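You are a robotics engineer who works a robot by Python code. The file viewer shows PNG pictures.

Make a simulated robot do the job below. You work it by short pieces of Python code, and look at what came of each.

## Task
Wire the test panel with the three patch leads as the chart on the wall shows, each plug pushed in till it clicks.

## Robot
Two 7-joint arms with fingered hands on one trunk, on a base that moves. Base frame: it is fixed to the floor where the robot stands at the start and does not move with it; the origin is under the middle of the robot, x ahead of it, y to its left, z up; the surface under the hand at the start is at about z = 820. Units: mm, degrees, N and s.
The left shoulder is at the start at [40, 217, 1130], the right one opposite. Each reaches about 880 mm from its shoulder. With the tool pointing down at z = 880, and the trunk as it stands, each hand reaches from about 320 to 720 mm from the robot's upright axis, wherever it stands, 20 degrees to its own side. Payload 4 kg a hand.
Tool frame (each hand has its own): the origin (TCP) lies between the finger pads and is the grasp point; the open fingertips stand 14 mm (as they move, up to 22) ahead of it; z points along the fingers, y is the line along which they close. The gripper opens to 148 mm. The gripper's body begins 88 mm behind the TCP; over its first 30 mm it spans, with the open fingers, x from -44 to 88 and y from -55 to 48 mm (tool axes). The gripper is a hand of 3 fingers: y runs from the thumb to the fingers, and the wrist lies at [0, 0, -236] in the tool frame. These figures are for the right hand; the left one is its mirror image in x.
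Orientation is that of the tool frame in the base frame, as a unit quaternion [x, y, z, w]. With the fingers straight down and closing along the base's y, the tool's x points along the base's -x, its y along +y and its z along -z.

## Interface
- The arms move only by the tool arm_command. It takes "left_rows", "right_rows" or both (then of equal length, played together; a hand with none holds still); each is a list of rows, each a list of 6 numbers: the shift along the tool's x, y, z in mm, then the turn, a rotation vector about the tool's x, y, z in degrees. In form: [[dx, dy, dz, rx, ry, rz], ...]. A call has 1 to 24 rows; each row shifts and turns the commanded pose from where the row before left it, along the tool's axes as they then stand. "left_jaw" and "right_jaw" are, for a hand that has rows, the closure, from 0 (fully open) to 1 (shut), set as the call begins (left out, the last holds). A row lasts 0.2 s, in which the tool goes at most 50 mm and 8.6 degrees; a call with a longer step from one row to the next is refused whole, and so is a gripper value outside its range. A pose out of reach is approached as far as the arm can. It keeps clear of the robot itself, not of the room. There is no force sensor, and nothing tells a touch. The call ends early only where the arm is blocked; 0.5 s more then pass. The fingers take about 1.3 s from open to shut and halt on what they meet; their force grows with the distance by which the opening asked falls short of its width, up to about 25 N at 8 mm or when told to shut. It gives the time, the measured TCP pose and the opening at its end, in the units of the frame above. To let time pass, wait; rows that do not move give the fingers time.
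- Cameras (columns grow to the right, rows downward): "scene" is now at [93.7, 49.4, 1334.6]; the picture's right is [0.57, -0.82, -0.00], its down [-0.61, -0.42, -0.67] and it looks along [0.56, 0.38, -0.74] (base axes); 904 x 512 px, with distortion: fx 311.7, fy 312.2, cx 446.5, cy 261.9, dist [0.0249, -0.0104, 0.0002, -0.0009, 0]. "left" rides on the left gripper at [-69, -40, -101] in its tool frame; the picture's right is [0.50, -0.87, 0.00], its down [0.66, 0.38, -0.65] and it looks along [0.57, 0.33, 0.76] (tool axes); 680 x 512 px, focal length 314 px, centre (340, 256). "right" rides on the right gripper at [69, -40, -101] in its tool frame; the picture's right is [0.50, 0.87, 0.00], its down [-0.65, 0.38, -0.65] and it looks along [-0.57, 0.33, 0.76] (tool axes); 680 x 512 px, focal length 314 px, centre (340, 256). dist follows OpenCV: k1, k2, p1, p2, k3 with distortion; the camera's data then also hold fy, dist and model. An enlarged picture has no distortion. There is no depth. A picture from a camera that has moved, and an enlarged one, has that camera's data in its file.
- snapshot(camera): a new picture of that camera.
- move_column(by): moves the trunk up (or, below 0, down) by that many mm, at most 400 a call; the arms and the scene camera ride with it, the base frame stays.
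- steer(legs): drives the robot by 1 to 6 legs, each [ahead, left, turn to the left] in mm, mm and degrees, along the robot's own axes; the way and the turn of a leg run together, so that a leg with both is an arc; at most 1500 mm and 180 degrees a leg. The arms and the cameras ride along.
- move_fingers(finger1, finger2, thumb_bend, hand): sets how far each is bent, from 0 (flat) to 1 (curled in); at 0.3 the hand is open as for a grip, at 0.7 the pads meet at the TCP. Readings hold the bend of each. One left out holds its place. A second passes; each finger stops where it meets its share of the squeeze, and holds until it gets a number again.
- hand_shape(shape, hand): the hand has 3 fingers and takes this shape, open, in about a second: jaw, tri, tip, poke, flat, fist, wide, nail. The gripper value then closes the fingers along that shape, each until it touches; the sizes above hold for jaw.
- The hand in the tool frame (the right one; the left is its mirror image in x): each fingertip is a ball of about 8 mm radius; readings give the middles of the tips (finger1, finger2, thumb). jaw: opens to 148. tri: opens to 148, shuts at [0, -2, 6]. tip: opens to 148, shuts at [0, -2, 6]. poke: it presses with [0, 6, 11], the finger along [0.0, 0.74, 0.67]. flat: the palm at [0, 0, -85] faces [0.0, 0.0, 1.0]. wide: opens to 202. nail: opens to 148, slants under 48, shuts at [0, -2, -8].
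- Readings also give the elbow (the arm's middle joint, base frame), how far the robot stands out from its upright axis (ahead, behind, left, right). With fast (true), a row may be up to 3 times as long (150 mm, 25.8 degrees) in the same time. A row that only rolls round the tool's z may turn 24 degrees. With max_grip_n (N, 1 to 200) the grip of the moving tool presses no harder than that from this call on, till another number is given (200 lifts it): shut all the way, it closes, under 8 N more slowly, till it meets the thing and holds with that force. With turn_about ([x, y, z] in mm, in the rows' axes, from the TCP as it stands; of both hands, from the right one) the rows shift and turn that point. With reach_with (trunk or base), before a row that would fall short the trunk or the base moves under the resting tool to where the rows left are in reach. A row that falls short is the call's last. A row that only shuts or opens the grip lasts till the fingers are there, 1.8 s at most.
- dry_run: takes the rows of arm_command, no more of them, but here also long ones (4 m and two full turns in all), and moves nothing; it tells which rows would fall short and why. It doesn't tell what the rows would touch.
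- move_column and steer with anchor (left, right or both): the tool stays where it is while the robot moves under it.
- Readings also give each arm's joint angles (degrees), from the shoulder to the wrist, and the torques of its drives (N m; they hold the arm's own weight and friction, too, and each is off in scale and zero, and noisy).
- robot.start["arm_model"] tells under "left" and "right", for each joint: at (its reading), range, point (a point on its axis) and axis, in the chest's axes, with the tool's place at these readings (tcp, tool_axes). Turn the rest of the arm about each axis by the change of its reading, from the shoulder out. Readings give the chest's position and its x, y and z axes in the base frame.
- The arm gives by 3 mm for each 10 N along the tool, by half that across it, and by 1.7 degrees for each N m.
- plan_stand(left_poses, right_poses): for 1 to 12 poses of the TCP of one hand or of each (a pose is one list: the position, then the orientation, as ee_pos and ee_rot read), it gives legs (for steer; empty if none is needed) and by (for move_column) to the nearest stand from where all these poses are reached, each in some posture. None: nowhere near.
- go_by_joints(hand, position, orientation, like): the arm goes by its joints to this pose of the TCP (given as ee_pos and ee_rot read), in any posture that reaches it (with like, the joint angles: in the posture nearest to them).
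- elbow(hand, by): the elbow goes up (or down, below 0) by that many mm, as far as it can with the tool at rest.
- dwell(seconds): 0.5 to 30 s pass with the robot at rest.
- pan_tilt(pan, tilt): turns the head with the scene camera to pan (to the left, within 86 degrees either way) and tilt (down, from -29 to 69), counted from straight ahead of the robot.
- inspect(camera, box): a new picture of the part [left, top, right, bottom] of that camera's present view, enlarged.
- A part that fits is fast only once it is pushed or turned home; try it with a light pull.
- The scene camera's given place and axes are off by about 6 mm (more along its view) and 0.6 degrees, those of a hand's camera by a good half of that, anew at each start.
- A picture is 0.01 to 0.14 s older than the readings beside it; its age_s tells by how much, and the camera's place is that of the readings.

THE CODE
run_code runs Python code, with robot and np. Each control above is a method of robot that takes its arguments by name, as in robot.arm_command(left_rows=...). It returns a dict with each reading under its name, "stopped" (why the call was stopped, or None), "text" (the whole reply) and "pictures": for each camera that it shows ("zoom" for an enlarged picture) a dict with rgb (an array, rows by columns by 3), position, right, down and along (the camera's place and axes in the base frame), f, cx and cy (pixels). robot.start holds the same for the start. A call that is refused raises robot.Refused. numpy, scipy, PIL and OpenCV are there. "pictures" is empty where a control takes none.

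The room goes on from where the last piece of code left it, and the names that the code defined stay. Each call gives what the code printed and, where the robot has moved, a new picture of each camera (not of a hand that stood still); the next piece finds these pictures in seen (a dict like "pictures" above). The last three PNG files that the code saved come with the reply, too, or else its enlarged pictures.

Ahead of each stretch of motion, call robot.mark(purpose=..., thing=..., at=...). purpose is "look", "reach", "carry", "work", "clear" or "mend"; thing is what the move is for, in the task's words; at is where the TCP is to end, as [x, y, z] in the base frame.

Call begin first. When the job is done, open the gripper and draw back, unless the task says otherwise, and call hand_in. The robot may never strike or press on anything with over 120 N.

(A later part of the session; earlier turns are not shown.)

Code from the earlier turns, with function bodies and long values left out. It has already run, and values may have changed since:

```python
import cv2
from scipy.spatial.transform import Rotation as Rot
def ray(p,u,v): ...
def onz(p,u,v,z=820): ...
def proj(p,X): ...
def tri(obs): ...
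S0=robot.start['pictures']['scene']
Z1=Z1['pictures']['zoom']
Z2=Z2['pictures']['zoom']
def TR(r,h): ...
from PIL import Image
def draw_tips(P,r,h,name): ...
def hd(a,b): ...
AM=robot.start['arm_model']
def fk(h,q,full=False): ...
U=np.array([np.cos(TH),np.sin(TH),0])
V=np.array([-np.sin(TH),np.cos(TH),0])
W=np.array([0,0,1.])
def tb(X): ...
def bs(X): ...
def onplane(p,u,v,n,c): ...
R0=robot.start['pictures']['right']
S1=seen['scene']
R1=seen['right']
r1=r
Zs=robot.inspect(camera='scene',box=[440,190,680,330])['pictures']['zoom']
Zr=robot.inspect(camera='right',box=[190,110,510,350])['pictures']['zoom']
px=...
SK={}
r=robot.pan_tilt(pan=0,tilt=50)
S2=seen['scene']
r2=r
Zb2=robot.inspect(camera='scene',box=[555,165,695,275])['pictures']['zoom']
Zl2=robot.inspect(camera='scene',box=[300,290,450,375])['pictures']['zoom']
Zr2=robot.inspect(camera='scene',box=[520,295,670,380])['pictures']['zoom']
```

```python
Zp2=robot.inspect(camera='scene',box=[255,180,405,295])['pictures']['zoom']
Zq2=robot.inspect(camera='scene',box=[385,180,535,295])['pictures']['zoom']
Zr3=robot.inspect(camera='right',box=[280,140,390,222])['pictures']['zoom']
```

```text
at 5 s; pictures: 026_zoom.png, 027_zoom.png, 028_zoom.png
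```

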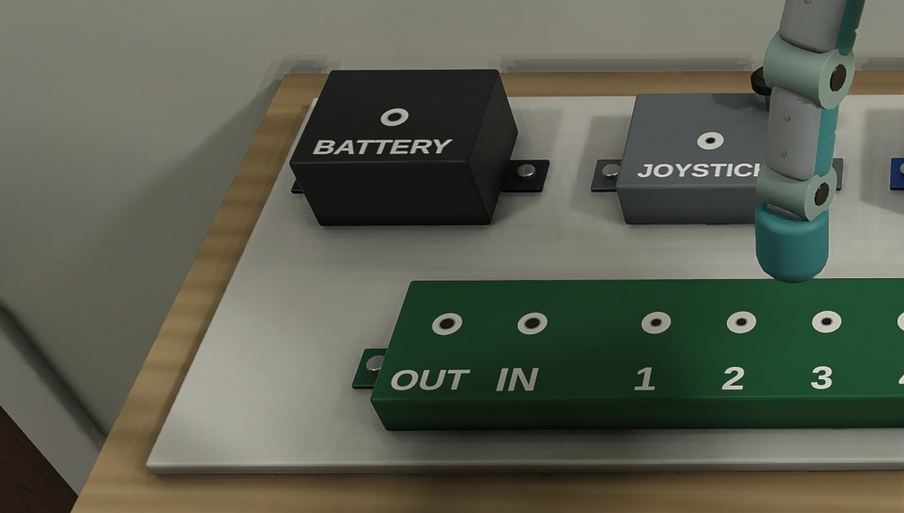

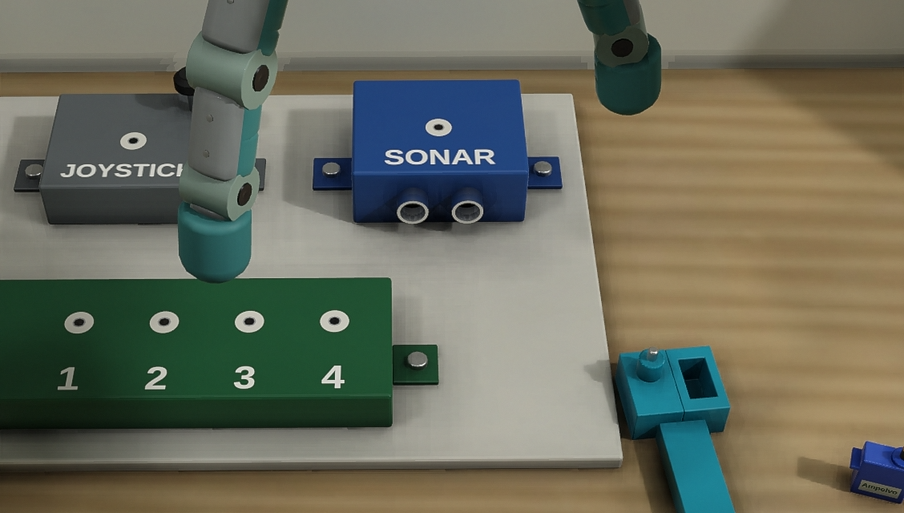

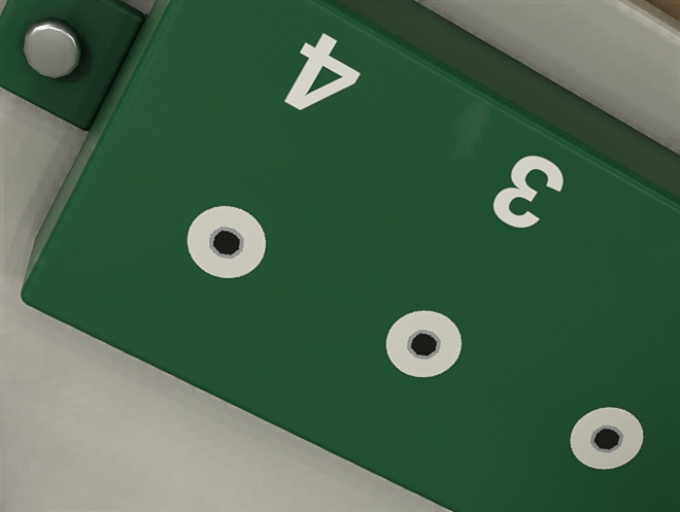

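```python
from scipy.optimize import least_squares
OBS=[]  # (cam, viewid, pic, name, u, v, sigma_px)
def ob(cam,vid,p,d,s=1.0):
    for k,(u,v) in d.items(): OBS.append((cam,vid,{a:b for a,b in p.items() if a!='rgb'},k,u,v,s))
ob('scene','S1',Zs,{k:v[0] for k,v in px.items()})
ob('right','R1',Zr,{k:v[1] for k,v in px.items()},0.7)
ob('scene','S2',Zp2,{'OUT':(447,323.5),'IN':(532.5,323),'1':(656,322.5),'2':(741.5,322),'3':(826.5,321.5),'BAT':(394.5,117),'JOY':(710,140.5)})
ob('scene','S2',Zq2,{'4':(334.5,321),'SON':(438.5,127.5),'scr4':(417.5,360),'tealpin':(652,353),'panelFR':(621,459),'panelBR':(572,94)})
ob('scene','S2',Zl2,{'Y2tip':(117,290),'Y2boot':(286,289),'R2tip':(415,428),'R2boot':(577,427)},1.5)
ob('scene','S2',Zr2,{'Y1tip':(345,245),'Y1boot':(177,247),'R1tip':(693,389),'R1boot':(532,389),'orange':(759,186)},1.5)
ob('scene','S2',Zb2,{'B1tip':(216,170),'white':(358,473)},1.5)
ob('scene','S0',Z1,{'Y1tip':(437,185),'Y1boot':(286,116),'R1tip':(612,450),'R1boot':(460,376),'orange':(888,317)},2)
ob('left','L0',Z2,{'Y2tip':(68,429),'Y2boot':(157,260),'R2tip':(483,301),'R2boot':(594,132)},2)
# re-derive the intrinsics of the earlier start zooms
def zoomcam(P,box,Wd=904,Hd=512):
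    pass
ob('scene','S0',S0,{'4':(332.2,212.0),'SON':(377.6,187.3),'JOY':(326,175.5),'B1tip':(487,216.5),'white':(449.5,272)},2.0)
ob('right','R1',R1,{'panelFR':(219,42),'panelBR':(165,241),'tealpin':(181.5,84)},1.0)
ob('right','R0',R0,{'white':(534,213)},1.0)
CAL={c:np.zeros(6) for c in ('scene','left','right')}
def corr(p,c,extra=None):
    Rm=np.array([p['right'],p['down'],p['along']],float).T
    x=CAL[c] if isinstance(c,str) else c
    if extra is not None: x=x+extra
    q=dict(p);R2=Rm@Rot.from_rotvec(np.radians(x[3:])).as_matrix()
    q['position']=np.array(p['position'])+Rm@x[:3];q['right'],q['down'],q['along']=R2.T
    return q
PRI=[]
def BA(verbose=True):
    names=sorted({o[3] for o in OBS});views=sorted({o[1] for o in OBS});cams=['scene','left','right']
    X0=[]
    for n in names:
        oo=[o for o in OBS if o[3]==n]
        X0.append(tri([(o[2],o[4],o[5]) for o in oo])[0] if len({o[1] for o in oo})>1 else onz(oo[0][2],oo[0][4],oo[0][5],835))
    x0=np.r_[np.concatenate([CAL[c] for c in cams]),np.zeros(6*len(views)),np.ravel(X0)]
    def un(x):
        return {c:x[6*i:6*i+6] for i,c in enumerate(cams)},{v:x[18+6*i:24+6*i] for i,v in enumerate(views)},{n:x[18+6*len(views)+3*i:][:3] for i,n in enumerate(names)}
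    def res(x):
        C,Vw,P=un(x);r=[]
        for c,v,p,n,u,w,s in OBS: r+=list((proj(corr(p,C[c],Vw[v]),P[n])-[u,w])/s)
        r+=list(C['scene']/[4,4,6,.5,.5,.5])+list(C['left']/[2.5,2.5,3,.3,.3,.3])+list(C['right']/[2.5,2.5,3,.3,.3,.3])
        for v in views: r+=list(Vw[v]/[.7,.7,.7,.1,.1,.1])
        for f in PRI: r+=list(f(P))
        return np.array(r)
    s=least_squares(res,x0,loss='soft_l1',f_scale=2)
    C,Vw,P=un(s.x);CAL.update(C)
    if verbose:
        for c in cams: print(c,np.round(C[c],2).tolist())
        rr=s.fun[:2*len(OBS)].reshape(-1,2);print('rms',rr.std(),[(o[1],o[3],np.round(e,1).tolist()) for o,e in zip(OBS,rr) if np.abs(e).max()>2])
    return P,Vw
g=['OUT','IN','1','2','3','4']
PRI.append(lambda P:[(P[k][2]-P['2'][2])/0.1 for k in g if k!='2'])
PRI.append(lambda P:[(P[k][2]-P['Y1tip'][2])/0.3 for k in ('Y2tip','R1tip','R2tip','B1tip','Y1boot','Y2boot','R1boot','R2boot')]+[(P['Y1tip'][2]-827)/5,(P['panelFR'][2]-P['panelBR'][2])/.2])
PT,VW=BA()
for k,X in PT.items(): print(k,tb(X))
```

```text
scene [0.14, -1.17, -13.96, 0.31, 0.01, 0.36]
left [0.21, 0.05, 4.3, -0.14, 0.27, 0.09]
right [-1.38, 2.25, 3.73, -0.42, -0.1, -0.19]
rms 0.43833529945823085 [('S0', '4', [-2.6, 0.3])]
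1 [517.8 710.5 849. ]
2 [518.1 669.9 849. ]
3 [518.  629.4 849. ]
4 [518.2 588.8 849. ]
B1tip [706.  234.3 829.8]
BAT [644.1 860.4 870.5]
IN [518.2 769.2 849. ]
JOY [644.4 698.5 853. ]
OUT [518.3 809.7 849. ]
R1boot [287.9 289.6 829.9]
R1tip [287.8 244.2 829.9]
R2boot [288.3 648.7 829.8]
R2tip [288.  694.3 829.9]
SON [649.7 535.7 856. ]
Y1boot [332.1 380.  829.9]
Y1tip [332.4 329.7 829.9]
Y2boot [331.4 739.1 829.9]
Y2tip [331.  788.7 829.9]
orange [349.8 200.8 832.1]
panelBR [718.8 454.7 822.7]
panelFR [454.7 455.8 822.7]
scr4 [510.6 549.1 828.6]
stick [673.6 668.6 869.4]
tealpin [495.5 440.5 850.2]
white [491.  228.1 830.1]
at 5 s; pictures: none, as the robot has not moved
```

```python
import glob,json,os
print(os.getcwd(),sorted(glob.glob('*.png')))
im=Image.open('003_zoom.png');print(im.info)
```

```text
/workdir/runs/start0 ['a.png', 'b.png', 'c.png']
Traceback (most recent call last):
  File "code16", line 4, in <module>
    im=Image.open('003_zoom.png');print(im.info)
FileNotFoundError: [Errno 2] No such file or directory: '003_zoom.png'
at 5 s; pictures: none, as the robot has not moved
```

```python
def like(P,box,cam='scene'):
    z=robot.inspect(camera=cam,box=box)['pictures']['zoom']
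    return dict(position=P['position'],right=P['right'],down=P['down'],along=P['along'],f=z['f'],cx=z['cx'],cy=z['cy'])
A3=like(S0,[260,130,440,280]);A5=like(S0,[440,170,560,290])
OBS[:]=[o for o in OBS if not(o[1]=='S0' and o[2].get('dist') is not None)]
ob('scene','S0',A3,{'4':(362,280),'3':(320.5,265),'2':(280,250.5),'1':(241,236),'SON':(518,196.5),'JOY':(362.5,156),'BAT':(213,93.5),'scr4':(403,321),'tealpin':(508,357),'panelBR':(658,213),'panelFR':(463,415)},1.0)
ob('scene','S0',A5,{'B1tip':(383,198),'white':(231,438)},1.2)
PT,VW=BA()
for k,X in PT.items(): print(k,tb(X))
print(VW)
c=corr(Zb2,'scene',VW['S2'])
zt=PT['B1tip'][2]-7
for n,p in dict(wall1=(5,141),wall2=(600,138),footBL=(397,208),footFL=(540,484),cord1=(380,171),cord2=(495,154),cord3=(610,169)).items(): print(n,tb(onz(c,*p,zt)))
for n,p in dict(b0=(242,170),b1=(291,169),boot=(309,169)).items(): print(n,tb(onz(c,*p,zt+7)))
Image.fromarray(np.zeros((8,8,3),np.uint8)).save('a.png')
```

```text
scene [-0.35, -2.24, -12.65, 0.2, 0.05, 0.4]
left [-0.32, -0.22, 4.52, -0.11, 0.27, 0.11]
right [-0.17, 1.6, 1.77, -0.37, 0.08, -0.08]
rms 0.4198543789962834 []
1 [511.7 708.8 855.3]
2 [511.9 668.8 855.3]
3 [511.8 628.9 855.3]
4 [511.9 589.  855.3]
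B1tip [705.  234.9 828.5]
BAT [635.5 855.9 876.7]
IN [512.1 766.6 855.3]
JOY [636.1 696.9 859.1]
OUT [512.2 806.5 855.3]
R1boot [288.7 290.2 828.7]
R1tip [288.5 244.7 828.6]
R2boot [289.1 649.4 828.6]
R2tip [288.9 695.  828.6]
SON [635.9 537.  867. ]
Y1boot [332.9 380.5 828.7]
Y1tip [333.2 330.3 828.6]
Y2boot [332.4 739.8 828.6]
Y2tip [331.9 789.5 828.6]
orange [350.5 201.3 830.8]
panelBR [709.3 457.4 828.9]
panelFR [450.3 457.7 828.9]
scr4 [503.7 550.  836.4]
stick [663.8 667.1 875.9]
tealpin [490.7 442.7 855.1]
white [489.  230.5 831.2]
{'L0': array([-0. , -0. ,  0.2, -0. ,  0. ,  0. ]), 'R0': array([-0. ,  0.1,  0. , -0. , -0. ,  0. ]), 'R1': array([ 0. ,  0. ,  0.1, -0. ,  0. , -0. ]), 'S0': array([-0.1,  0.1, -0.2,  0. , -0. , -0. ]), 'S1': array([-0. ,  0.1, -0.1, -0. ,  0. ,  0. ]), 'S2': array([ 0.1, -0.2,  0.1,  0. ,  0. ,  0. ])}
wall1 [740.9 343.4 821.5]
wall2 [740.3   6.  821.5]
footBL [681.3 141.9 821.5]
footFL [490.  143.4 821.5]
cord1 [712.5 140.4 821.5]
cord2 [726.6  71.  821.5]
cord3 [712.9  12.5 821.5]
b0 [705.5 221.2 828.5]
b1 [706.1 194.2 828.5]
boot [706.  184.4 828.5]
at 5 s; pictures: a.png
```

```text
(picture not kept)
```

```python
from scipy.spatial.transform import Slerp
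from scipy.interpolate import PchipInterpolator
last=r2
def pose(h,rr=None): return TR(rr or last,h)
def unit(a): a=np.array(a,float);return a/np.linalg.norm(a)
def frame_pn(p,n,al):
    "tool axes (base) for pin direction p, thumb-side face normal n, angle al between pin and tool z"
    a=np.radians(al);z=np.cos(a)*p-np.sin(a)*n;y=-(np.sin(a)*p+np.cos(a)*n)
    return np.array([np.cross(y,z),y,z]).T
def hdir(deg): return np.cos(np.radians(deg))*U+np.sin(np.radians(deg))*V
def path(h,wps,vmax=42,wmax=7.5,n=None,start=None,ease=True):
    "rows through waypoints [(pos,R),...]; smooth in position, eased at both ends"
    P0,R0_=start or pose(h)
    Ps=np.array([P0]+[w[0] for w in wps]);Rs=Rot.from_matrix([R0_]+[w[1] for w in wps])
    d=[max(np.linalg.norm(Ps[i+1]-Ps[i])/vmax,np.degrees((Rs[i].inv()*Rs[i+1]).magnitude())/wmax,1e-3) for i in range(len(wps))]
    s=np.r_[0,np.cumsum(d)];f=PchipInterpolator(s,Ps);sl=Slerp(s,Rs)
    N=n or max(1,int(np.ceil(s[-1]+(1 if ease and s[-1]>1 else 0))))
    while True:
        w=np.ones(N)
        if ease and N>2: w[0]=w[-1]=0.5
        t=np.clip(np.r_[0,np.cumsum(w)]/w.sum()*s[-1],0,s[-1]);PP=f(t);RR=sl(t);rows=[]
        for i in range(N):
            rows.append(np.r_[RR[i].inv().apply(PP[i+1]-PP[i]),np.degrees((RR[i].inv()*RR[i+1]).as_rotvec())])
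        A=np.array(rows)
        if np.linalg.norm(A[:,:3],axis=1).max()<49.5 and np.linalg.norm(A[:,3:],axis=1).max()<8.5: break
        N+=1
    return [[round(float(x),3) for x in r_] for r_ in rows]
def chest(rr=None):
    rr=rr or last;return np.array(rr['chest position']),np.array(rr['chest axes']).T
def ik(h,P,R,q0,rr=None,wq=0.02):
    c,C=chest(rr);Pc=C.T@(P-c);Rc=C.T@R;lim=np.array(AM[h]['range']);q0=np.array(q0,float)
    def res(q):
        p,o=fk(h,q);return np.r_[p-Pc,3*np.degrees(Rot.from_matrix(o@Rc.T).as_rotvec()),wq*(q-q0)]
    s=least_squares(res,np.clip(q0,lim[:,0]+2.1,lim[:,1]-2.1),bounds=(lim[:,0]+2,lim[:,1]-2))
    p,o,pts,_=fk(h,s.x,True)
    return s.x,np.linalg.norm(s.fun[:6]),np.array([tb(C@x+c) for x in pts])
def sim(h,rows,q=None,start=None,every=3):
    P,R=start or pose(h);q=np.array(last[h+'_joint angles']) if q is None else q
    for i,r_ in enumerate(rows):
        P=P+R@np.array(r_[:3]);R=R@Rot.from_rotvec(np.radians(r_[3:])).as_matrix()
        q,e,pts=ik(h,P,R,q)
        if i%every==0 or i==len(rows)-1 or e>1: print(i,tb(P),'q',q.round(),'e %.1f'%e,'elb',pts[3].round(),'wr',pts[5].round())
    return q,(P,R)
def rz(R,deg): return R@Rot.from_euler('z',deg,degrees=True).as_matrix()
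Y2c=bs([332.2,761,828.5])
Rg=frame_pn(V,W,40)
P0,R0_=pose('right')
pre=Y2c+bs([0,-30,75])
for sgn in (1,-1):
    mid=Slerp([0,1],Rot.from_matrix([rz(R0_,sgn*90),rz(Rg,-sgn*90)]))(0.5).as_matrix()
    rows=path('right',[((P0+pre)/2+[0,0,15],mid),(pre,Rg)],wmax=8.3)
    print(sgn,len(rows));sim('right',rows,every=6)
```

```text
1 24
0 [ 427.6  574.8 1061.5] q [ 107.   10.  -82.   90. -116.  124.  132.] e 0.0 elb [ 363.  307. 1238.] wr [ 432.  572. 1297.]
6 [ 402.2  616.4 1030.2] q [  82.    5.  -53.   96. -149.  148.  170.] e 0.0 elb [ 380.  337. 1094.] wr [ 424.  559. 1258.]
7 [ 397.9  623.4 1024.2] q [  77.    2.  -47.   98. -162.  157.  170.] e 1.0 elb [ 376.  350. 1065.] wr [ 419.  556. 1249.]
8 [ 393.7  630.3 1018.1] q [  75.    2.  -46.   95. -162.  158.  170.] e 21.3 elb [ 375.  356. 1057.] wr [ 436.  556. 1242.]
9 [ 389.5  637.3 1011.7] q [  74.    1.  -45.   91. -162.  159.  170.] e 41.7 elb [ 373.  361. 1049.] wr [ 453.  556. 1233.]
10 [ 385.2  644.2 1005.2] q [  73.   -0.  -43.   88. -162.  160.  170.] e 62.3 elb [ 371.  366. 1043.] wr [ 469.  556. 1223.]
11 [381.  651.1 998.6] q [  72.   -1.  -43.   84. -162.  160.  170.] e 82.9 elb [ 369.  372. 1037.] wr [ 485.  558. 1211.]
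12 [376.7 658.1 991.7] q [  72.   -3.  -43.   78. -162.  162.  170.] e 96.1 elb [ 368.  383. 1036.] wr [ 505.  566. 1196.]
13 [372.5 665.  984.5] q [  71.   -5.  -42.   71. -162.  162.  170.] e 109.4 elb [ 365.  394. 1031.] wr [ 525.  572. 1176.]
14 [368.3 672.  977.1] q [  71.   -7.  -42.   63. -162.  162.  170.] e 122.5 elb [ 363.  409. 1032.] wr [ 545.  582. 1155.]
15 [364.  678.9 969.3] q [  74.  -12.  -44.   49. -162.  162.  170.] e 134.7 elb [ 362.  437. 1053.] wr [ 568.  606. 1136.]
16 [359.8 685.9 961.3] q [  84.  -21.  -49.   18. -162.  162.  170.] e 141.5 elb [ 349.  496. 1113.] wr [ 592.  633. 1123.]
17 [355.5 692.8 953.1] q [  83.  -21.  -46.   12. -162.  162.  170.] e 148.5 elb [ 349.  495. 1107.] wr [ 602.  612. 1094.]
18 [351.3 699.8 944.5] q [  82.  -21.  -43.    5. -162.  162.  170.] e 155.9 elb [ 349.  494. 1103.] wr [ 608.  591. 1063.]
19 [347.1 706.7 935.8] q [  80.  -21.  -41.    4. -162.  162.  170.] e 164.0 elb [ 349.  493. 1092.] wr [ 606.  586. 1037.]
20 [342.8 713.6 926.8] q [  77.  -21.  -39.    4. -162.  162.  170.] e 173.8 elb [ 347.  492. 1077.] wr [ 602.  585. 1010.]
21 [338.6 720.6 917.6] q [  74.  -21.  -36.    4. -162.  162.  170.] e 184.8 elb [ 344.  491. 1061.] wr [595. 585. 981.]
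22 [334.3 727.5 908.3] q [  71.  -21.  -34.    4. -162.  162.  170.] e 196.8 elb [ 341.  490. 1044.] wr [587. 584. 951.]
23 [332.2 731.  903.5] q [  69.  -21.  -32.    4. -162.  162.  170.] e 202.9 elb [ 339.  489. 1035.] wr [582. 582. 933.]
-1 24
0 [ 427.6  574.8 1061.5] q [ 107.   11.  -83.   91. -116.  123.  127.] e 0.0 elb [ 362.  305. 1241.] wr [ 425.  572. 1297.]
6 [ 402.2  616.4 1030.2] q [ 100.   14.  -78.  105. -116.  105.  100.] e 0.0 elb [ 371.  286. 1199.] wr [ 381.  559. 1258.]
12 [376.7 658.1 991.7] q [  92.   15.  -78.  112. -115.   89.   64.] e 0.0 elb [ 375.  278. 1147.] wr [ 370.  552. 1202.]
18 [351.3 699.8 944.5] q [  85.   16.  -86.  121. -128.   68.   38.] e 0.0 elb [ 374.  272. 1101.] wr [ 331.  547. 1123.]
23 [332.2 731.  903.5] q [  81.   16.  -95.  119. -130.   47.   10.] e 0.0 elb [ 370.  274. 1069.] wr [ 332.  550. 1055.]
at 5 s; pictures: none, as the robot has not moved
```

```python
def go(left=None,right=None,**kw):
    global last
    a={}
    if left is not None: a['left_rows']=left
    if right is not None: a['right_rows']=right
    if left is not None and right is not None:
        n=max(len(left),len(right));a['left_rows']=left+[[0]*6]*(n-len(left));a['right_rows']=right+[[0]*6]*(n-len(right))
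    rr=robot.arm_command(**a,**kw);last=rr;st(rr,[h for h,x in (('left',left),('right',right)) if x is not None]);return rr
def st(rr,hs):
    print('t',rr['t'],'stopped',rr['stopped'])
    for h in hs:
        P,R=TR(rr,h);print(h,tb(P),'z',np.round(tb(R[:,2]),3).tolist(),'y',np.round(tb(R[:,1]),3).tolist(),'open',rr[h+'_grip_width'],rr[h+'_bend'],rr[h+'_fingertips'],'\n  q',rr[h+'_joint angles'],'elb',tb(rr[h+'_elbow']),'tq',rr[h+'_joint torques'])
    ex=[l for l in rr['text'].split('\n') if l.split(':')[0] not in rr]
    if ex: print(ex)
print(robot.dry_run(right_rows=rows)['text'])
robot.mark(purpose='reach',thing='yellow lead, left plug',at=pre.tolist())
r=go(right=rows,right_jaw=0.78)
```

```text
every row is in reach
right fingertips at the last pose, as now bent (base frame): [[304.0, 755.0, 870.0], [163.0, 736.0, 870.0], [223.0, 823.0, 964.0]]
t 11.1 stopped None
right [329.1 728.  903.2] z [0.002, 0.764, -0.646] y [0.001, -0.646, -0.764] open 32.0 [0.61, 0.61, 0.61] [[21.0, 12.9, 6.1], [-21.7, 12.2, 6.0], [0.4, -24.5, 6.9]] 
  q [80.2, 16.3, -93.8, 121.0, -131.6, 48.5, 10.3] elb [ 368.2  273.  1066.9] tq [12.03, -0.7, 7.24, 0.85, -0.48, -0.58, -0.19]
at 11 s; pictures: scene, right
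```

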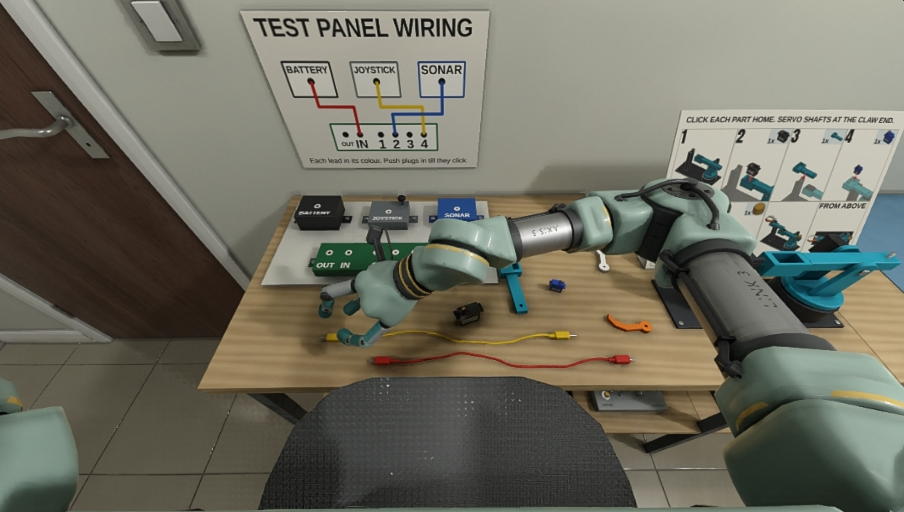

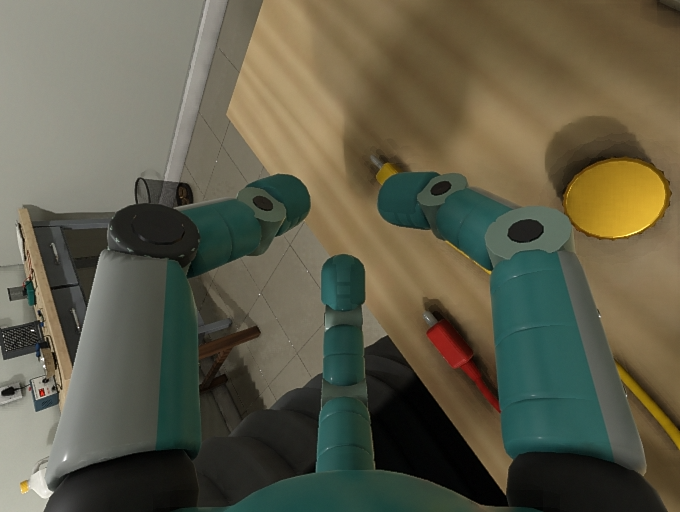

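```python
def zoom(cam,box): 
    z=robot.inspect(camera=cam,box=[int(round(x)) for x in box])['pictures']['zoom'];return z
def draw_tips(P,cam,r,h,name,rad=8):
    im=P['rgb'].copy();P=corr(P,cam)
    t,R=TR(r,h)
    for tip in r[h+'_fingertips']:
        X=t+R@np.array(tip);c=proj(P,X);d=(X-P['position'])@P['along']
        cv2.circle(im,tuple(int(x) for x in c),int(rad*P['f']/d),(255,0,0),1)
    Image.fromarray(im).save(name)
Fa=zoom('scene',[300,255,450,365]);draw_tips(Fa,'scene',last,'right','a.png')
Fb=zoom('right',[180,120,520,376]);draw_tips(Fb,'right',last,'right','b.png')
rA=last
```

```text
at 11 s; pictures: a.png, b.png
```

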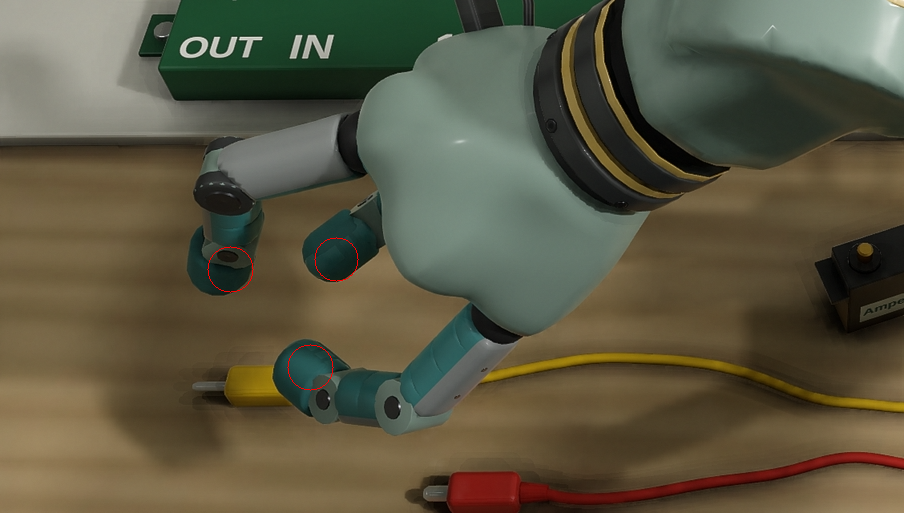

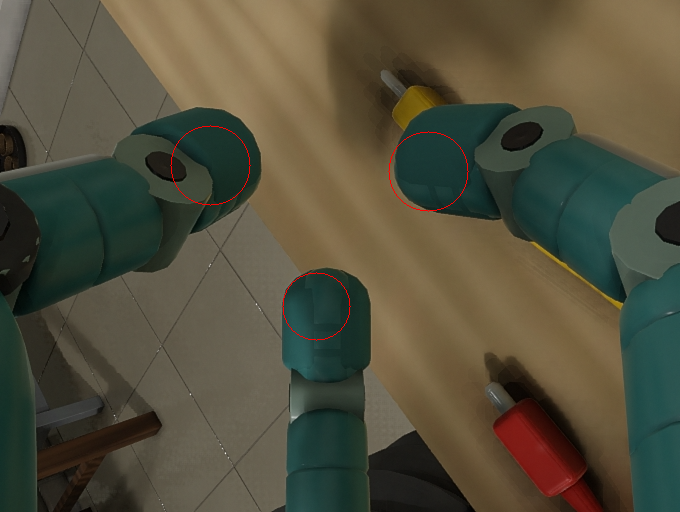

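```python
F1=zoom('right',[365,150,478,235]);F3=zoom('right',[215,160,328,245]);F2=zoom('right',[288,245,401,330])
```

```text
at 11 s; pictures: 036_zoom.png, 037_zoom.png, 038_zoom.png
```

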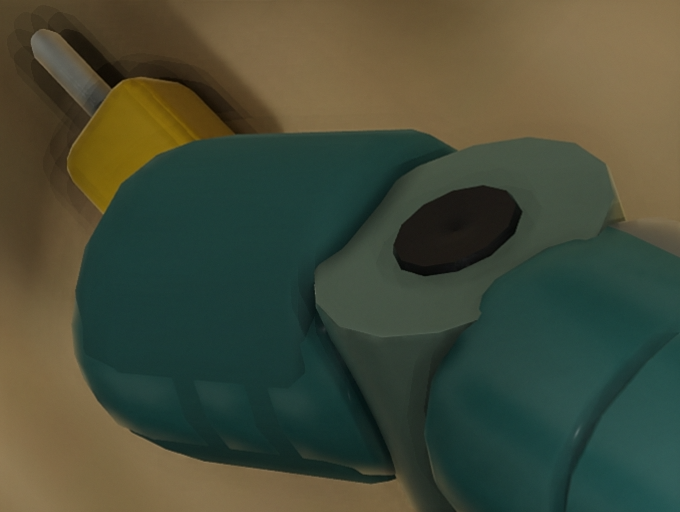

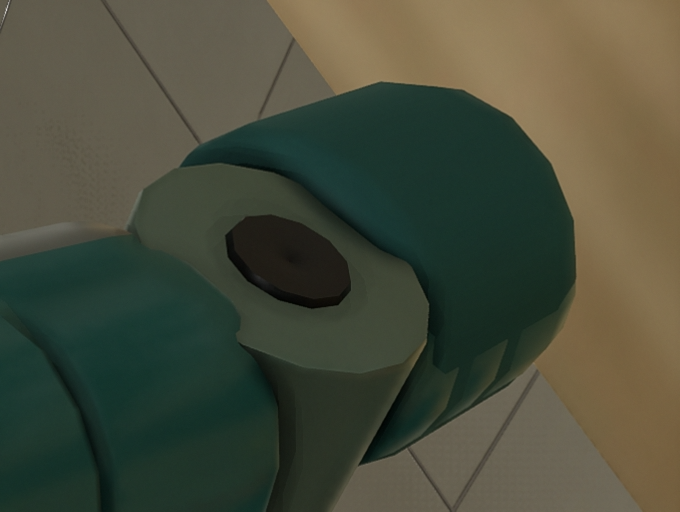

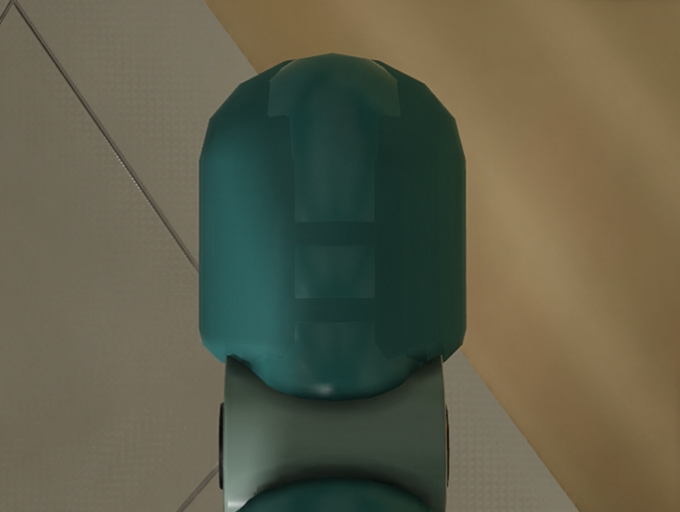

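```python
Fs=zoom('scene',[310,283,400,353]);Fr=zoom('right',[400,290,513,375]);Ft=zoom('right',[200,60,313,145])
```

```text
at 11 s; pictures: 039_zoom.png, 040_zoom.png, 041_zoom.png
```

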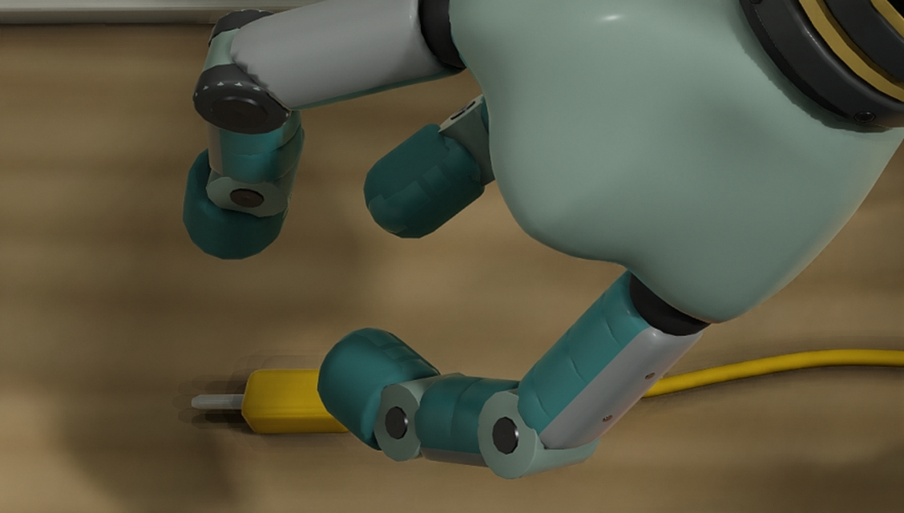

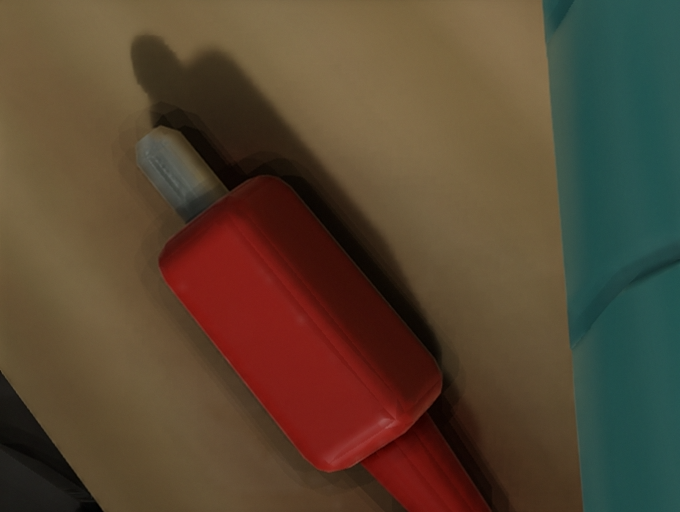

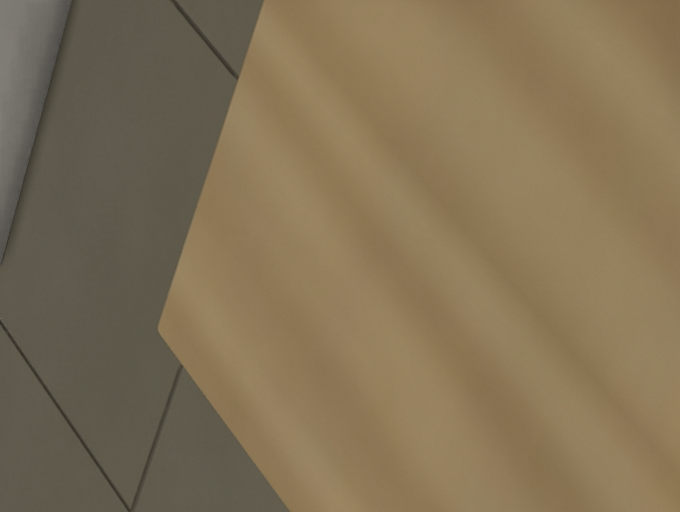

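```python
def nop(p): return {a:b for a,b in p.items() if a!='rgb'}
SIL=[]  # cam, view, pic, reading, hand, finger idx, pts, sigma mm
def sil(cam,vid,p,rr,h,i,pts,s=0.3): SIL.append((cam,vid,nop(p),TR(rr,h),np.array(rr[h+'_fingertips'][i]),h,i,pts,s))
sil('right','RA',F1,rA,'right',0,[(190,142),(125,180),(90,235),(75,300),(78,350),(100,400),(135,432),(200,460),(300,474),(300,134),(400,130)],.5)
sil('right','RA',F3,rA,'right',2,[(230,130),(300,106),(380,82),(460,90),(520,125),(555,170),(573,220),(576,275),(560,335),(535,370),(480,402),(400,450)],.5)
sil('right','RA',F2,rA,'right',1,[(332,54),(280,63),(235,88),(208,122),(199,160),(199,250),(199,335),(390,63),(430,88),(457,122),(466,160),(466,250),(466,335)],.5)
sil('scene','SA',Fs,rA,'right',2,[(190,165),(183,205),(186,230),(205,253),(232,259),(262,254),(282,232)],.6)
sil('scene','SA',Fs,rA,'right',0,[(400,145),(375,163),(364,185),(366,205),(385,232),(412,238),(435,230),(475,200)],.6)
sil('scene','SA',Fs,rA,'right',1,[(430,366),(400,340),(372,328),(345,335),(324,356),(318,380),(325,408),(360,440)],.6)
ob('right','RA',F1,{'Y2tip':(36,33)},3);ob('right','RA',Fr,{'R2tip':(146,137)},4)
ob('scene','SA',Fs,{'Y2tip':(191,402)},2)
def radial(h,i):
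    s=1 if h=='right' else -1
    return np.array([[s*.866,.5,0],[-s*.866,.5,0],[0,-1,0]][i])
TH_=np.array([1.,1.,48.,10.])  # dr,dz,slant,R
def capsule(tip,h,i,th):
    e=radial(h,i);c=tip+th[0]*e+[0,0,th[1]];a=np.radians(th[2]);return c,c+20*(np.sin(a)*e-np.cos(a)*np.array([0,0,1.]))
def rayseg(o,d,a,b):
    M=np.eye(3)-np.outer(d,d);A=M@(a-o);D=M@(b-a);t=np.clip(-(A@D)/(D@D),0,1);return np.linalg.norm(A+t*D)
def BA(verbose=True):
    global TH_
    names=sorted({o[3] for o in OBS});views=sorted({o[1] for o in OBS}|{s[1] for s in SIL});cams=['scene','left','right']
    X0=[]
    for n in names:
        oo=[o for o in OBS if o[3]==n]
        X0.append(PT[n] if n in PT else tri([(o[2],o[4],o[5]) for o in oo])[0] if len({o[1] for o in oo})>1 else onz(oo[0][2],oo[0][4],oo[0][5],835))
    x0=np.r_[np.concatenate([CAL[c] for c in cams]),np.zeros(6*len(views)),np.ravel(X0),TH_]
    def un(x):
        return {c:x[6*i:6*i+6] for i,c in enumerate(cams)},{v:x[18+6*i:24+6*i] for i,v in enumerate(views)},{n:x[18+6*len(views)+3*i:][:3] for i,n in enumerate(names)}
    def res(x):
        C,Vw,P=un(x);r=[];cache={}
        for c,v,p,n,u,w,s in OBS:
            key=(v,p['f'],p['cx'],p['cy'])
            if key not in cache: cache[key]=corr(p,C[c],Vw[v])
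            r+=list((proj(cache[key],P[n])-[u,w])/s)
        for c,v,p,(t,R),tip,h,i,pts,s in SIL:
            q=corr(p,C[c],Vw[v]);a,b=capsule(tip,h,i,x[-4:])
            r+=[(rayseg(*ray(q,u,w),t+R@a,t+R@b)-x[-1])/s for u,w in pts]
        r+=list(C['scene']/[4,4,6,.5,.5,.5])+list(C['left']/[2.5,2.5,3,.3,.3,.3])+list(C['right']/[2.5,2.5,3,.3,.3,.3])
        for v in views: r+=list(Vw[v]/[.7,.7,.7,.1,.1,.1])
        for f in PRI: r+=list(f(P))
        return np.array(r)
    s=least_squares(res,x0,loss='soft_l1',f_scale=2,max_nfev=25)
    C,Vw,P=un(s.x);CAL.update(C);TH_=s.x[-4:]
    if verbose:
        for c in cams: print(c,np.round(C[c],2).tolist())
        rr=s.fun[:2*len(OBS)].reshape(-1,2);print('rms',rr.std(),[(o[1],o[3],np.round(e,1).tolist()) for o,e in zip(OBS,rr) if np.abs(e).max()>2],'thimble',TH_)
        n=sum(len(q[7]) for q in SIL);print('sil',s.fun[2*len(OBS):][:n].round(1))
    return P,Vw
PT,VW=BA()
for k in ('Y2tip','Y2boot','R2tip','4','2','IN','JOY','B1tip'): print(k,tb(PT[k]))
print({k:np.round(v,2).tolist() for k,v in VW.items() if k in('RA','SA')})
```

```text
scene [-0.43, -1.49, -10.93, 0.11, 0.15, 0.4]
left [-0.05, -0.76, 5.22, -0.06, 0.33, 0.21]
right [-1.84, 1.58, 4.24, -0.13, 0.09, 0.19]
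rms 0.4516068358625441 [('S1', 'stick', [0.0, 2.3])] thimble [ 1.6  0.6 33.7 10.1]
sil [ 1.7  1.6  0.7  0.1  0.1 -0.  -0.7 -1.4 -4.3  2.4  4.8 -2.4 -1.4 -0.6 -1.3 -1.5 -1.5 -1.2 -0.5  0.8  1.4  1.5  2.8 -0.6 -0.3  0.5  0.9  0.4  0.
 -0.1  0.2  0.7  1.1  0.7  0.1 -0.2 -3.5 -0.7 -0.6 -0.4 -0.6  1.1  1.2  1.   1.2  0.6 -0.5 -0.7 -0.9 -0.8 -1.3 -5.1 -1.   0.2  0.2  0.1 -0.   0.6
  3.4]
Y2tip [331.9 788.6 826.4]
Y2boot [332.3 738.9 826.5]
R2tip [288.7 694.1 826.6]
4 [512.9 588.1 851.8]
2 [512.9 668.1 851.8]
IN [513.2 766.1 851.8]
JOY [637.4 696.  855.3]
B1tip [704.8 233.5 826.3]
{'RA': [-0.33, 0.4, 0.32, -0.03, -0.05, 0.2], 'SA': [0.09, -0.09, 0.08, 0.01, 0.04, -0.02]}
at 11 s; pictures: none, as the robot has not moved
```

```python
# plug frame: origin at centre of the front face, x = pin direction, z = top face normal
DIM=dict(L=27.,Wd=14.,rr=2.2,pin={'y':(13.5,1.75),'r':(9.,2.75)},bl=9.5)
def sdf(part,Q,col,D):
    if part=='b':
        q=np.abs(Q-[-D['L']/2,0,0])-(np.array([D['L'],D['Wd'],D['Wd']])/2-D['rr'])
        return np.linalg.norm(np.maximum(q,0),axis=-1)+np.minimum(q.max(-1),0)-D['rr']
    if part=='p':
        l,r_=D['pin'][col];x=np.clip(Q[...,0],-2,l-r_);return np.sqrt((Q[...,0]-x)**2+Q[...,1]**2+Q[...,2]**2)-r_
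    if part=='t':
        x=np.clip(Q[...,0],-D['L']-D['bl'],-D['L']);rad=4.0+(x+D['L'])/D['bl']*1.0
        return np.hypot(np.maximum(np.abs(Q[...,0]-x),0),np.hypot(Q[...,1],Q[...,2]))-rad
def rayres(P,pts,part,O,R,col,D):
    out=[]
    for u,v in pts:
        o,d=ray(P,u,v);o=R.T@(o-O);d=R.T@d;t0=-(o-[-8,0,0])@d
        t=t0+np.linspace(-35,35,141);s=sdf(part,o+t[:,None]*d,col,D);t=t[s.argmin()]+np.linspace(-.5,.5,41)
        out.append(sdf(part,o+t[:,None]*d,col,D).min())
    return out
def fitplug(views,O,R,col,flat=False,dims=False,prior=(10,20)):
    "views: [(corrected pic, {'b':pts,'p':pts}, sigma)]"
    def un(x):
        D=dict(DIM)
        if dims: D=dict(L=x[6],Wd=x[7],rr=x[8],pin={**DIM['pin'],col:(x[9],x[10])},bl=DIM['bl'])
        return O+x[:3],R@Rot.from_rotvec(np.radians(x[3:6])).as_matrix(),D
    def res(x):
        o,r_,D=un(x);out=[]
        for P,d,s in views:
            for part,pts in d.items(): out+=list(np.array(rayres(P,pts,part,o,r_,col,D))/s)
        out+=list(x[:3]/prior[0])+list(x[3:6]/prior[1])
        if flat: out+=[r_[2,0]/.005,r_[2,1]/.005,(o[2]-826.8)/flat]
        return np.array(out)
    x0=np.r_[np.zeros(6),[DIM['L'],DIM['Wd'],DIM['rr'],*DIM['pin'][col]] if dims else []]
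    s=least_squares(res,x0,diff_step=None,x_scale=1.0,loss='soft_l1',f_scale=2,jac='3-point')
    o,r_,D=un(s.x);print('res',s.fun[:-6-(3 if flat else 0)].round(1))
    try: print('sd',np.sqrt(np.diag(np.linalg.inv(s.jac.T@s.jac))).round(2).tolist())
    except Exception: pass
    return o,r_,D
def Rp(p,n): p=unit(p);n=unit(n-(n@p)*p);return np.array([p,np.cross(n,p),n]).T
vr=[(corr(Fr,'right',VW['RA']),{'b':[(160,268),(230,362),(300,452),(290,184),(365,272),(436,358),(172,238),(245,181),(325,471),(441,385),(268,175)],'p':[(140,165),(183,218),(182,132),(226,189),(136,148),(146,133),(160,126)]},.15),
    (corr(Zl2,'scene',VW['S2']),{'b':[(470,400),(520,400),(470,455),(520,455),(445,440),(541,412)],'p':[(430,418),(430,439),(415,428)]},.4)]
o,r_,D=fitplug(vr,bs([288.7,685,826.8]),Rp(V,W),'r',flat=2,dims=True);print(tb(o),tb(r_[:,0]),D)
vy=[(corr(F1,'right',VW['RA']),{'b':[(68,160),(85,190),(100,210),(78,135),(118,83),(135,77),(175,84),(205,108),(232,132)],'p':[(33,55),(62,86),(90,116),(60,35),(85,61),(110,88),(31,40),(42,29)]},.15),
    (corr(Zl2,'scene',VW['S2']),{'b':[(180,262),(230,262),(180,315),(230,315),(158,298),(252,272)],'p':[(135,283),(135,296),(117,290)]},.4),
    (corr(Fs,'scene',VW['SA']),{'b':[(270,369),(310,369),(270,433),(330,433),(241,410)],'p':[(215,394),(215,409),(191,402)]},.4)]
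o2,r2_,D2=fitplug(vy,bs([332,775,826.8]),Rp(V,W),'y',flat=2,dims=True);print(tb(o2),tb(r2_[:,0]),D2)
```

```text
res [ 0.2 -0.3  0.1 -0.   0.5  0.2 -0.5  0.7  0.6 -1.1 -0.1  0.1 -0.4  0.9 -0.8  0.6 -0.5  0.3 -0.2 -0.2 -0.5 -0.5 -0.7  1.  -0.1  0.9 -1.2]
sd [0.12, 0.12, 0.19, 0.29, 0.28, 0.32, 0.31, 0.26, 0.37, 0.16, 0.09]
[289.  685.1 826.9] [ 0.  1. -0.] {'L': np.float64(25.6300417881849), 'Wd': np.float64(12.932358043979923), 'rr': np.float64(3.1213420681249935), 'pin': {'y': (13.5, 1.75), 'r': (np.float64(9.437554142509562), np.float64(2.636746303120299))}, 'bl': 9.5}
res [-0.2 -1.1  0.6  0.4  0.1  0.3 -0.7 -1.1  0.5 -0.2 -0.2 -0.   0.1  0.2 -0.2 -0.2 -0.2  1.4  1.3 -0.4 -0.3 -0.2  0.   0.7  0.1  0.3 -0.1 -0.2  0.9
  1.1 -0.2 -0.5  0.8  0.5]
sd [0.08, 0.3, 0.17, 0.29, 0.28, 0.33, 0.71, 0.34, 0.64, 0.33, 0.06]
[331.9 774.6 826.5] [ 0.  1. -0.] {'L': np.float64(25.84499352036496), 'Wd': np.float64(12.640767204357017), 'rr': np.float64(3.1681883479587336), 'pin': {'y': (np.float64(13.589696902635492), np.float64(1.7043894962053223)), 'r': (9.0, 2.75)}, 'bl': 9.5}
at 11 s; pictures: none, as the robot has not moved
```

```python
DIM.update(L=26.,Wd=13.,rr=3.0,pin={'y':(13.8,1.72),'b':(13.8,1.72),'r':(9.4,2.7)})
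t,R=TR(rA,'right')
def fin(P,u,v,i,lat):
    e=R@radial('right',i);l=np.cross(R[:,2],e);s=np.sign((P['position']-t)@l)
    X=onplane(P,u,v,l,l@t+s*lat)-t;return np.round([X@e,X@R[:,2]],1)
RA=corr(seen['right'],'right',VW['RA']) if 'right' in seen else None
print('f1 distal',fin(corr(F1,'right',VW['RA']),457,228,0,9.3),'th distal',fin(corr(F3,'right',VW['RA']),292,259,2,9.3))
if RA: print('f1 mid',fin(RA,525,230,0,10.5),'th mid',fin(RA,152,226,2,10.5))
c=corr(Fs,'scene',VW['SA']);print('f2 distal',fin(c,396,423,1,9.3),'f2 mid',fin(c,505,436,1,10.5),'f2 base',fin(c,668,305,1,0),'th distal',fin(c,247,198,2,9.3),'th mid',fin(c,240,110,2,10.5))
c=corr(Fa,'scene',VW['SA'])
for p in [(520,335),(470,295),(410,280),(600,270),(640,215)]:
    o,d=ray(c,*p);M=np.eye(3)-np.outer(d,d);zs=np.arange(-240,-60);ds=[np.linalg.norm(M@(t+R[:,2]*z-o)) for z in zs];print(p,zs[np.argmin(ds)],min(ds))
print('knob',tb(onz(corr(Zl2,'scene'),506,88,842)),tb(onz(corr(Zl2,'scene'),512,163,820)))
```

```text
f1 distal [ 39.7 -10.5] th distal [ 34.1 -14.1]
f1 mid [ 51.2 -41.7] th mid [ 54.7 -41.8]
f2 distal [40.1 -9.9] f2 mid [ 52.3 -42.1] f2 base [ 40.6 -84.1] th distal [ 35.1 -15.3] th mid [ 55.3 -43.9]
(520, 335) -85 45.98588502247071
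(470, 295) -71 28.022380374751577
(410, 280) -61 17.14683910256926
(600, 270) -123 38.66011426994387
(640, 215) -145 29.37167591696073
knob [390.3 678.8 842. ] [376.6 678.6 820. ]
at 11 s; pictures: none, as the robot has not moved
```

```python
PINCH=np.array([0,9.3,6.7])
def grasp_pose(O,p,al=34,back=20,hc=10.3,ztab=820):
    R=frame_pn(unit([p[0],p[1],0]),W,al);X=O-back*unit([p[0],p[1],0]);X[2]=ztab+hc
    return X-R@PINCH,R
Gp,GR=grasp_pose(o2,r2_[:,0]);print(tb(Gp))
rows=path('right',[(Gp+16*W-4*V,GR)],vmax=25)
robot.mark(purpose='reach',thing='yellow lead, left plug',at=Gp.tolist())
r=go(right=rows,right_jaw=0.82)
def zoomat(cam,X,half=None,rr=None):
    P=(rr or last)['pictures'].get(cam) if (rr or last).get('pictures') else None
    if P is None: P=robot.snapshot(camera=cam)['pictures'][cam]
    c=proj(corr(P,cam),X);Wd,Hd=P['rgb'].shape[1::-1];hw=half or Wd/12;hh=hw*Hd/Wd
    c=[np.clip(c[0],hw,Wd-hw),np.clip(c[1],hh,Hd-hh)]
    return zoom(cam,[c[0]-hw,c[1]-hh,c[0]+hw,c[1]+hh])
def plug_outline(im,P,O,R,col,color=(255,0,255)):
    L,Wd,rr=DIM['L'],DIM['Wd'],DIM['rr'];rng=np.random.default_rng(0)
    S=rng.normal(size=(400,3));S/=np.linalg.norm(S,axis=1)[:,None]
    l,pr=DIM['pin'][col]
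    body=np.sign(S)*(np.array([L,Wd,Wd])/2-rr)+S*rr+[-L/2,0,0]
    pin=S*pr+np.where(S[:,:1]>0,l-pr,pr)*[1,0,0]
    for Q in (body,pin):
        pts=np.array([proj(P,O+R@q) for q in Q]).astype(np.float32)
        hull=cv2.convexHull(pts);cv2.polylines(im,[(hull*16).astype(np.int32)],True,color,1,cv2.LINE_AA,4)
    return im
def show(Z,cam,name,plugs=(),pts=(),extra=None):
    im=Z['rgb'].copy();P=corr(Z,cam,extra)
    for O,R,col in plugs: plug_outline(im,P,O,R,col)
    for X in pts:
        c=proj(P,X);cv2.drawMarker(im,(int(round(c[0])),int(round(c[1]))),(0,255,255),cv2.MARKER_CROSS,12,1)
    Image.fromarray(im).save(name)
Zh=zoomat('right',o2-13*V,110);show(Zh,'right','a.png',[(o2,r2_,'y')])
Zs_=zoomat('scene',o2-13*V);show(Zs_,'scene','b.png',[(o2,r2_,'y')])
```

```text
[331.8 754.3 841.8]
t 12.6 stopped None
right [332.  751.9 859.7] z [-0.005, 0.833, -0.554] y [-0.001, -0.554, -0.833] open 26.2 [0.63, 0.63, 0.63] [[18.0, 10.0, 5.4], [-17.7, 10.1, 5.2], [0.5, -22.8, 5.7]] 
  q [70.6, 15.5, -94.8, 115.4, -137.1, 39.8, 8.9] elb [ 356.1  276.  1003.2] tq [11.46, -0.92, 6.72, 0.79, -0.32, -0.63, -0.11]
at 13 s; pictures: scene, right, a.png, b.png
```

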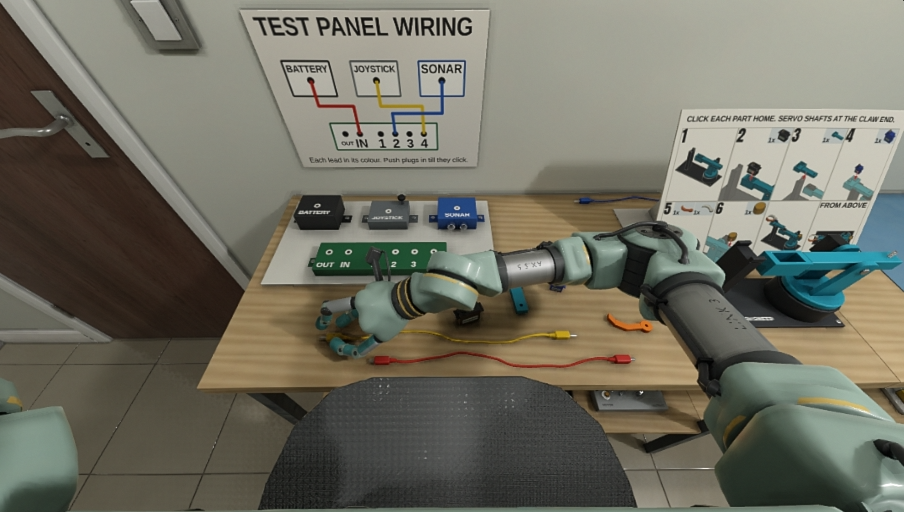

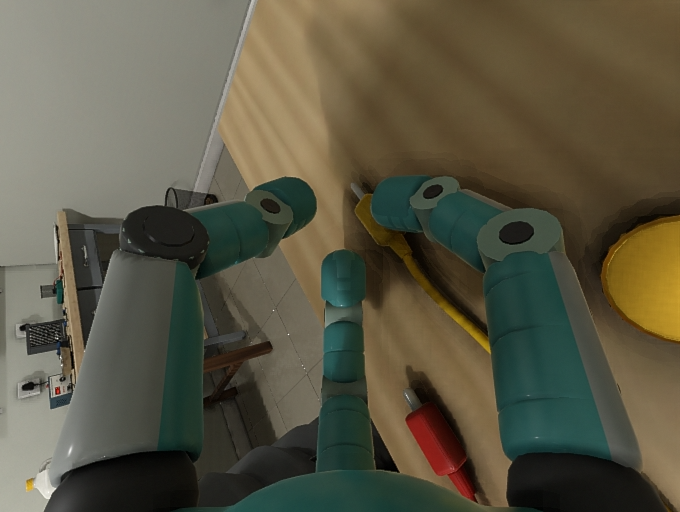

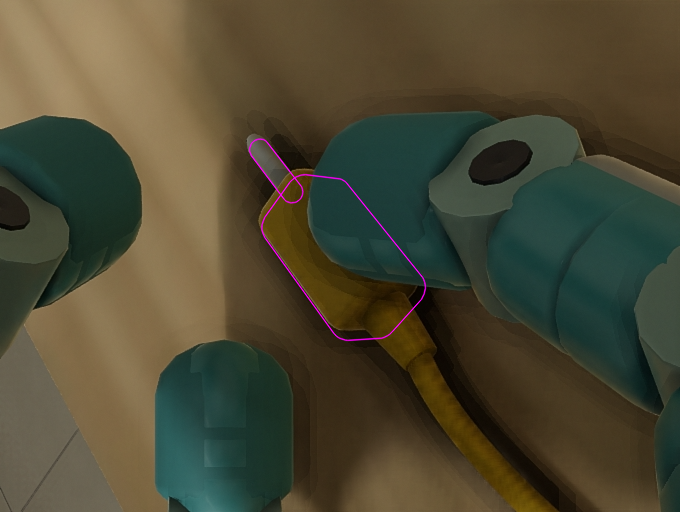

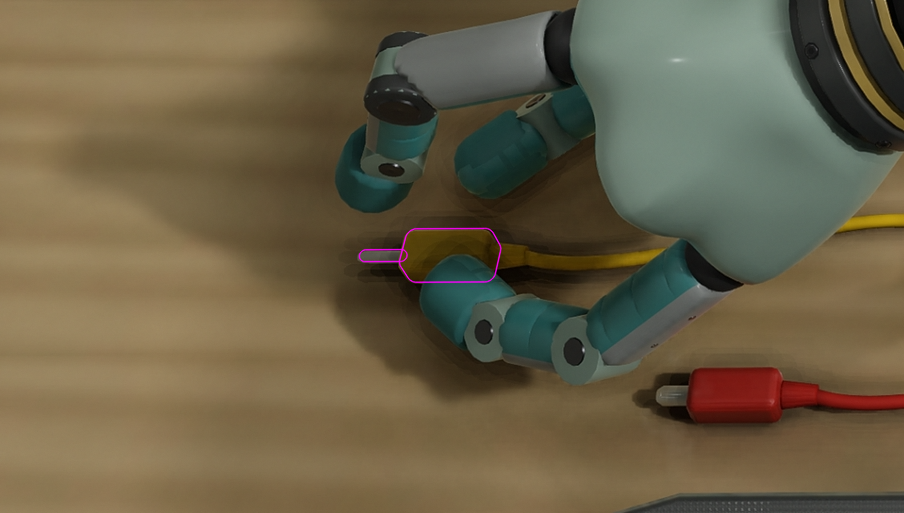

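```python
PINCH=np.array([0,9.3,5.4])
Gp,GR=grasp_pose(o2+0.9*V,r2_[:,0]);print(tb(Gp))
rows=path('right',[(Gp,GR)],n=3)
r=go(right=rows)
Zh=zoomat('right',o2-13*V,110);show(Zh,'right','a.png',[(o2,r2_,'y')])
Zs_=zoomat('scene',o2-13*V);show(Zs_,'scene','b.png',[(o2,r2_,'y')])
```

```text
[331.8 756.3 841. ]
t 13.7 stopped None
right [332.4 755.1 842.2] z [0.009, 0.826, -0.564] y [-0.005, -0.564, -0.826] open 26.2 [0.63, 0.63, 0.63] [[18.0, 10.0, 5.4], [-17.7, 10.1, 5.2], [0.5, -22.8, 5.7]] 
  q [68.5, 14.6, -95.3, 113.9, -139.9, 40.3, 8.9] elb [351.5 282.3 992.4] tq [11.81, -1.96, 6.83, 1.1, -0.37, -0.5, -0.26]
at 14 s; pictures: scene, right, a.png, b.png
```

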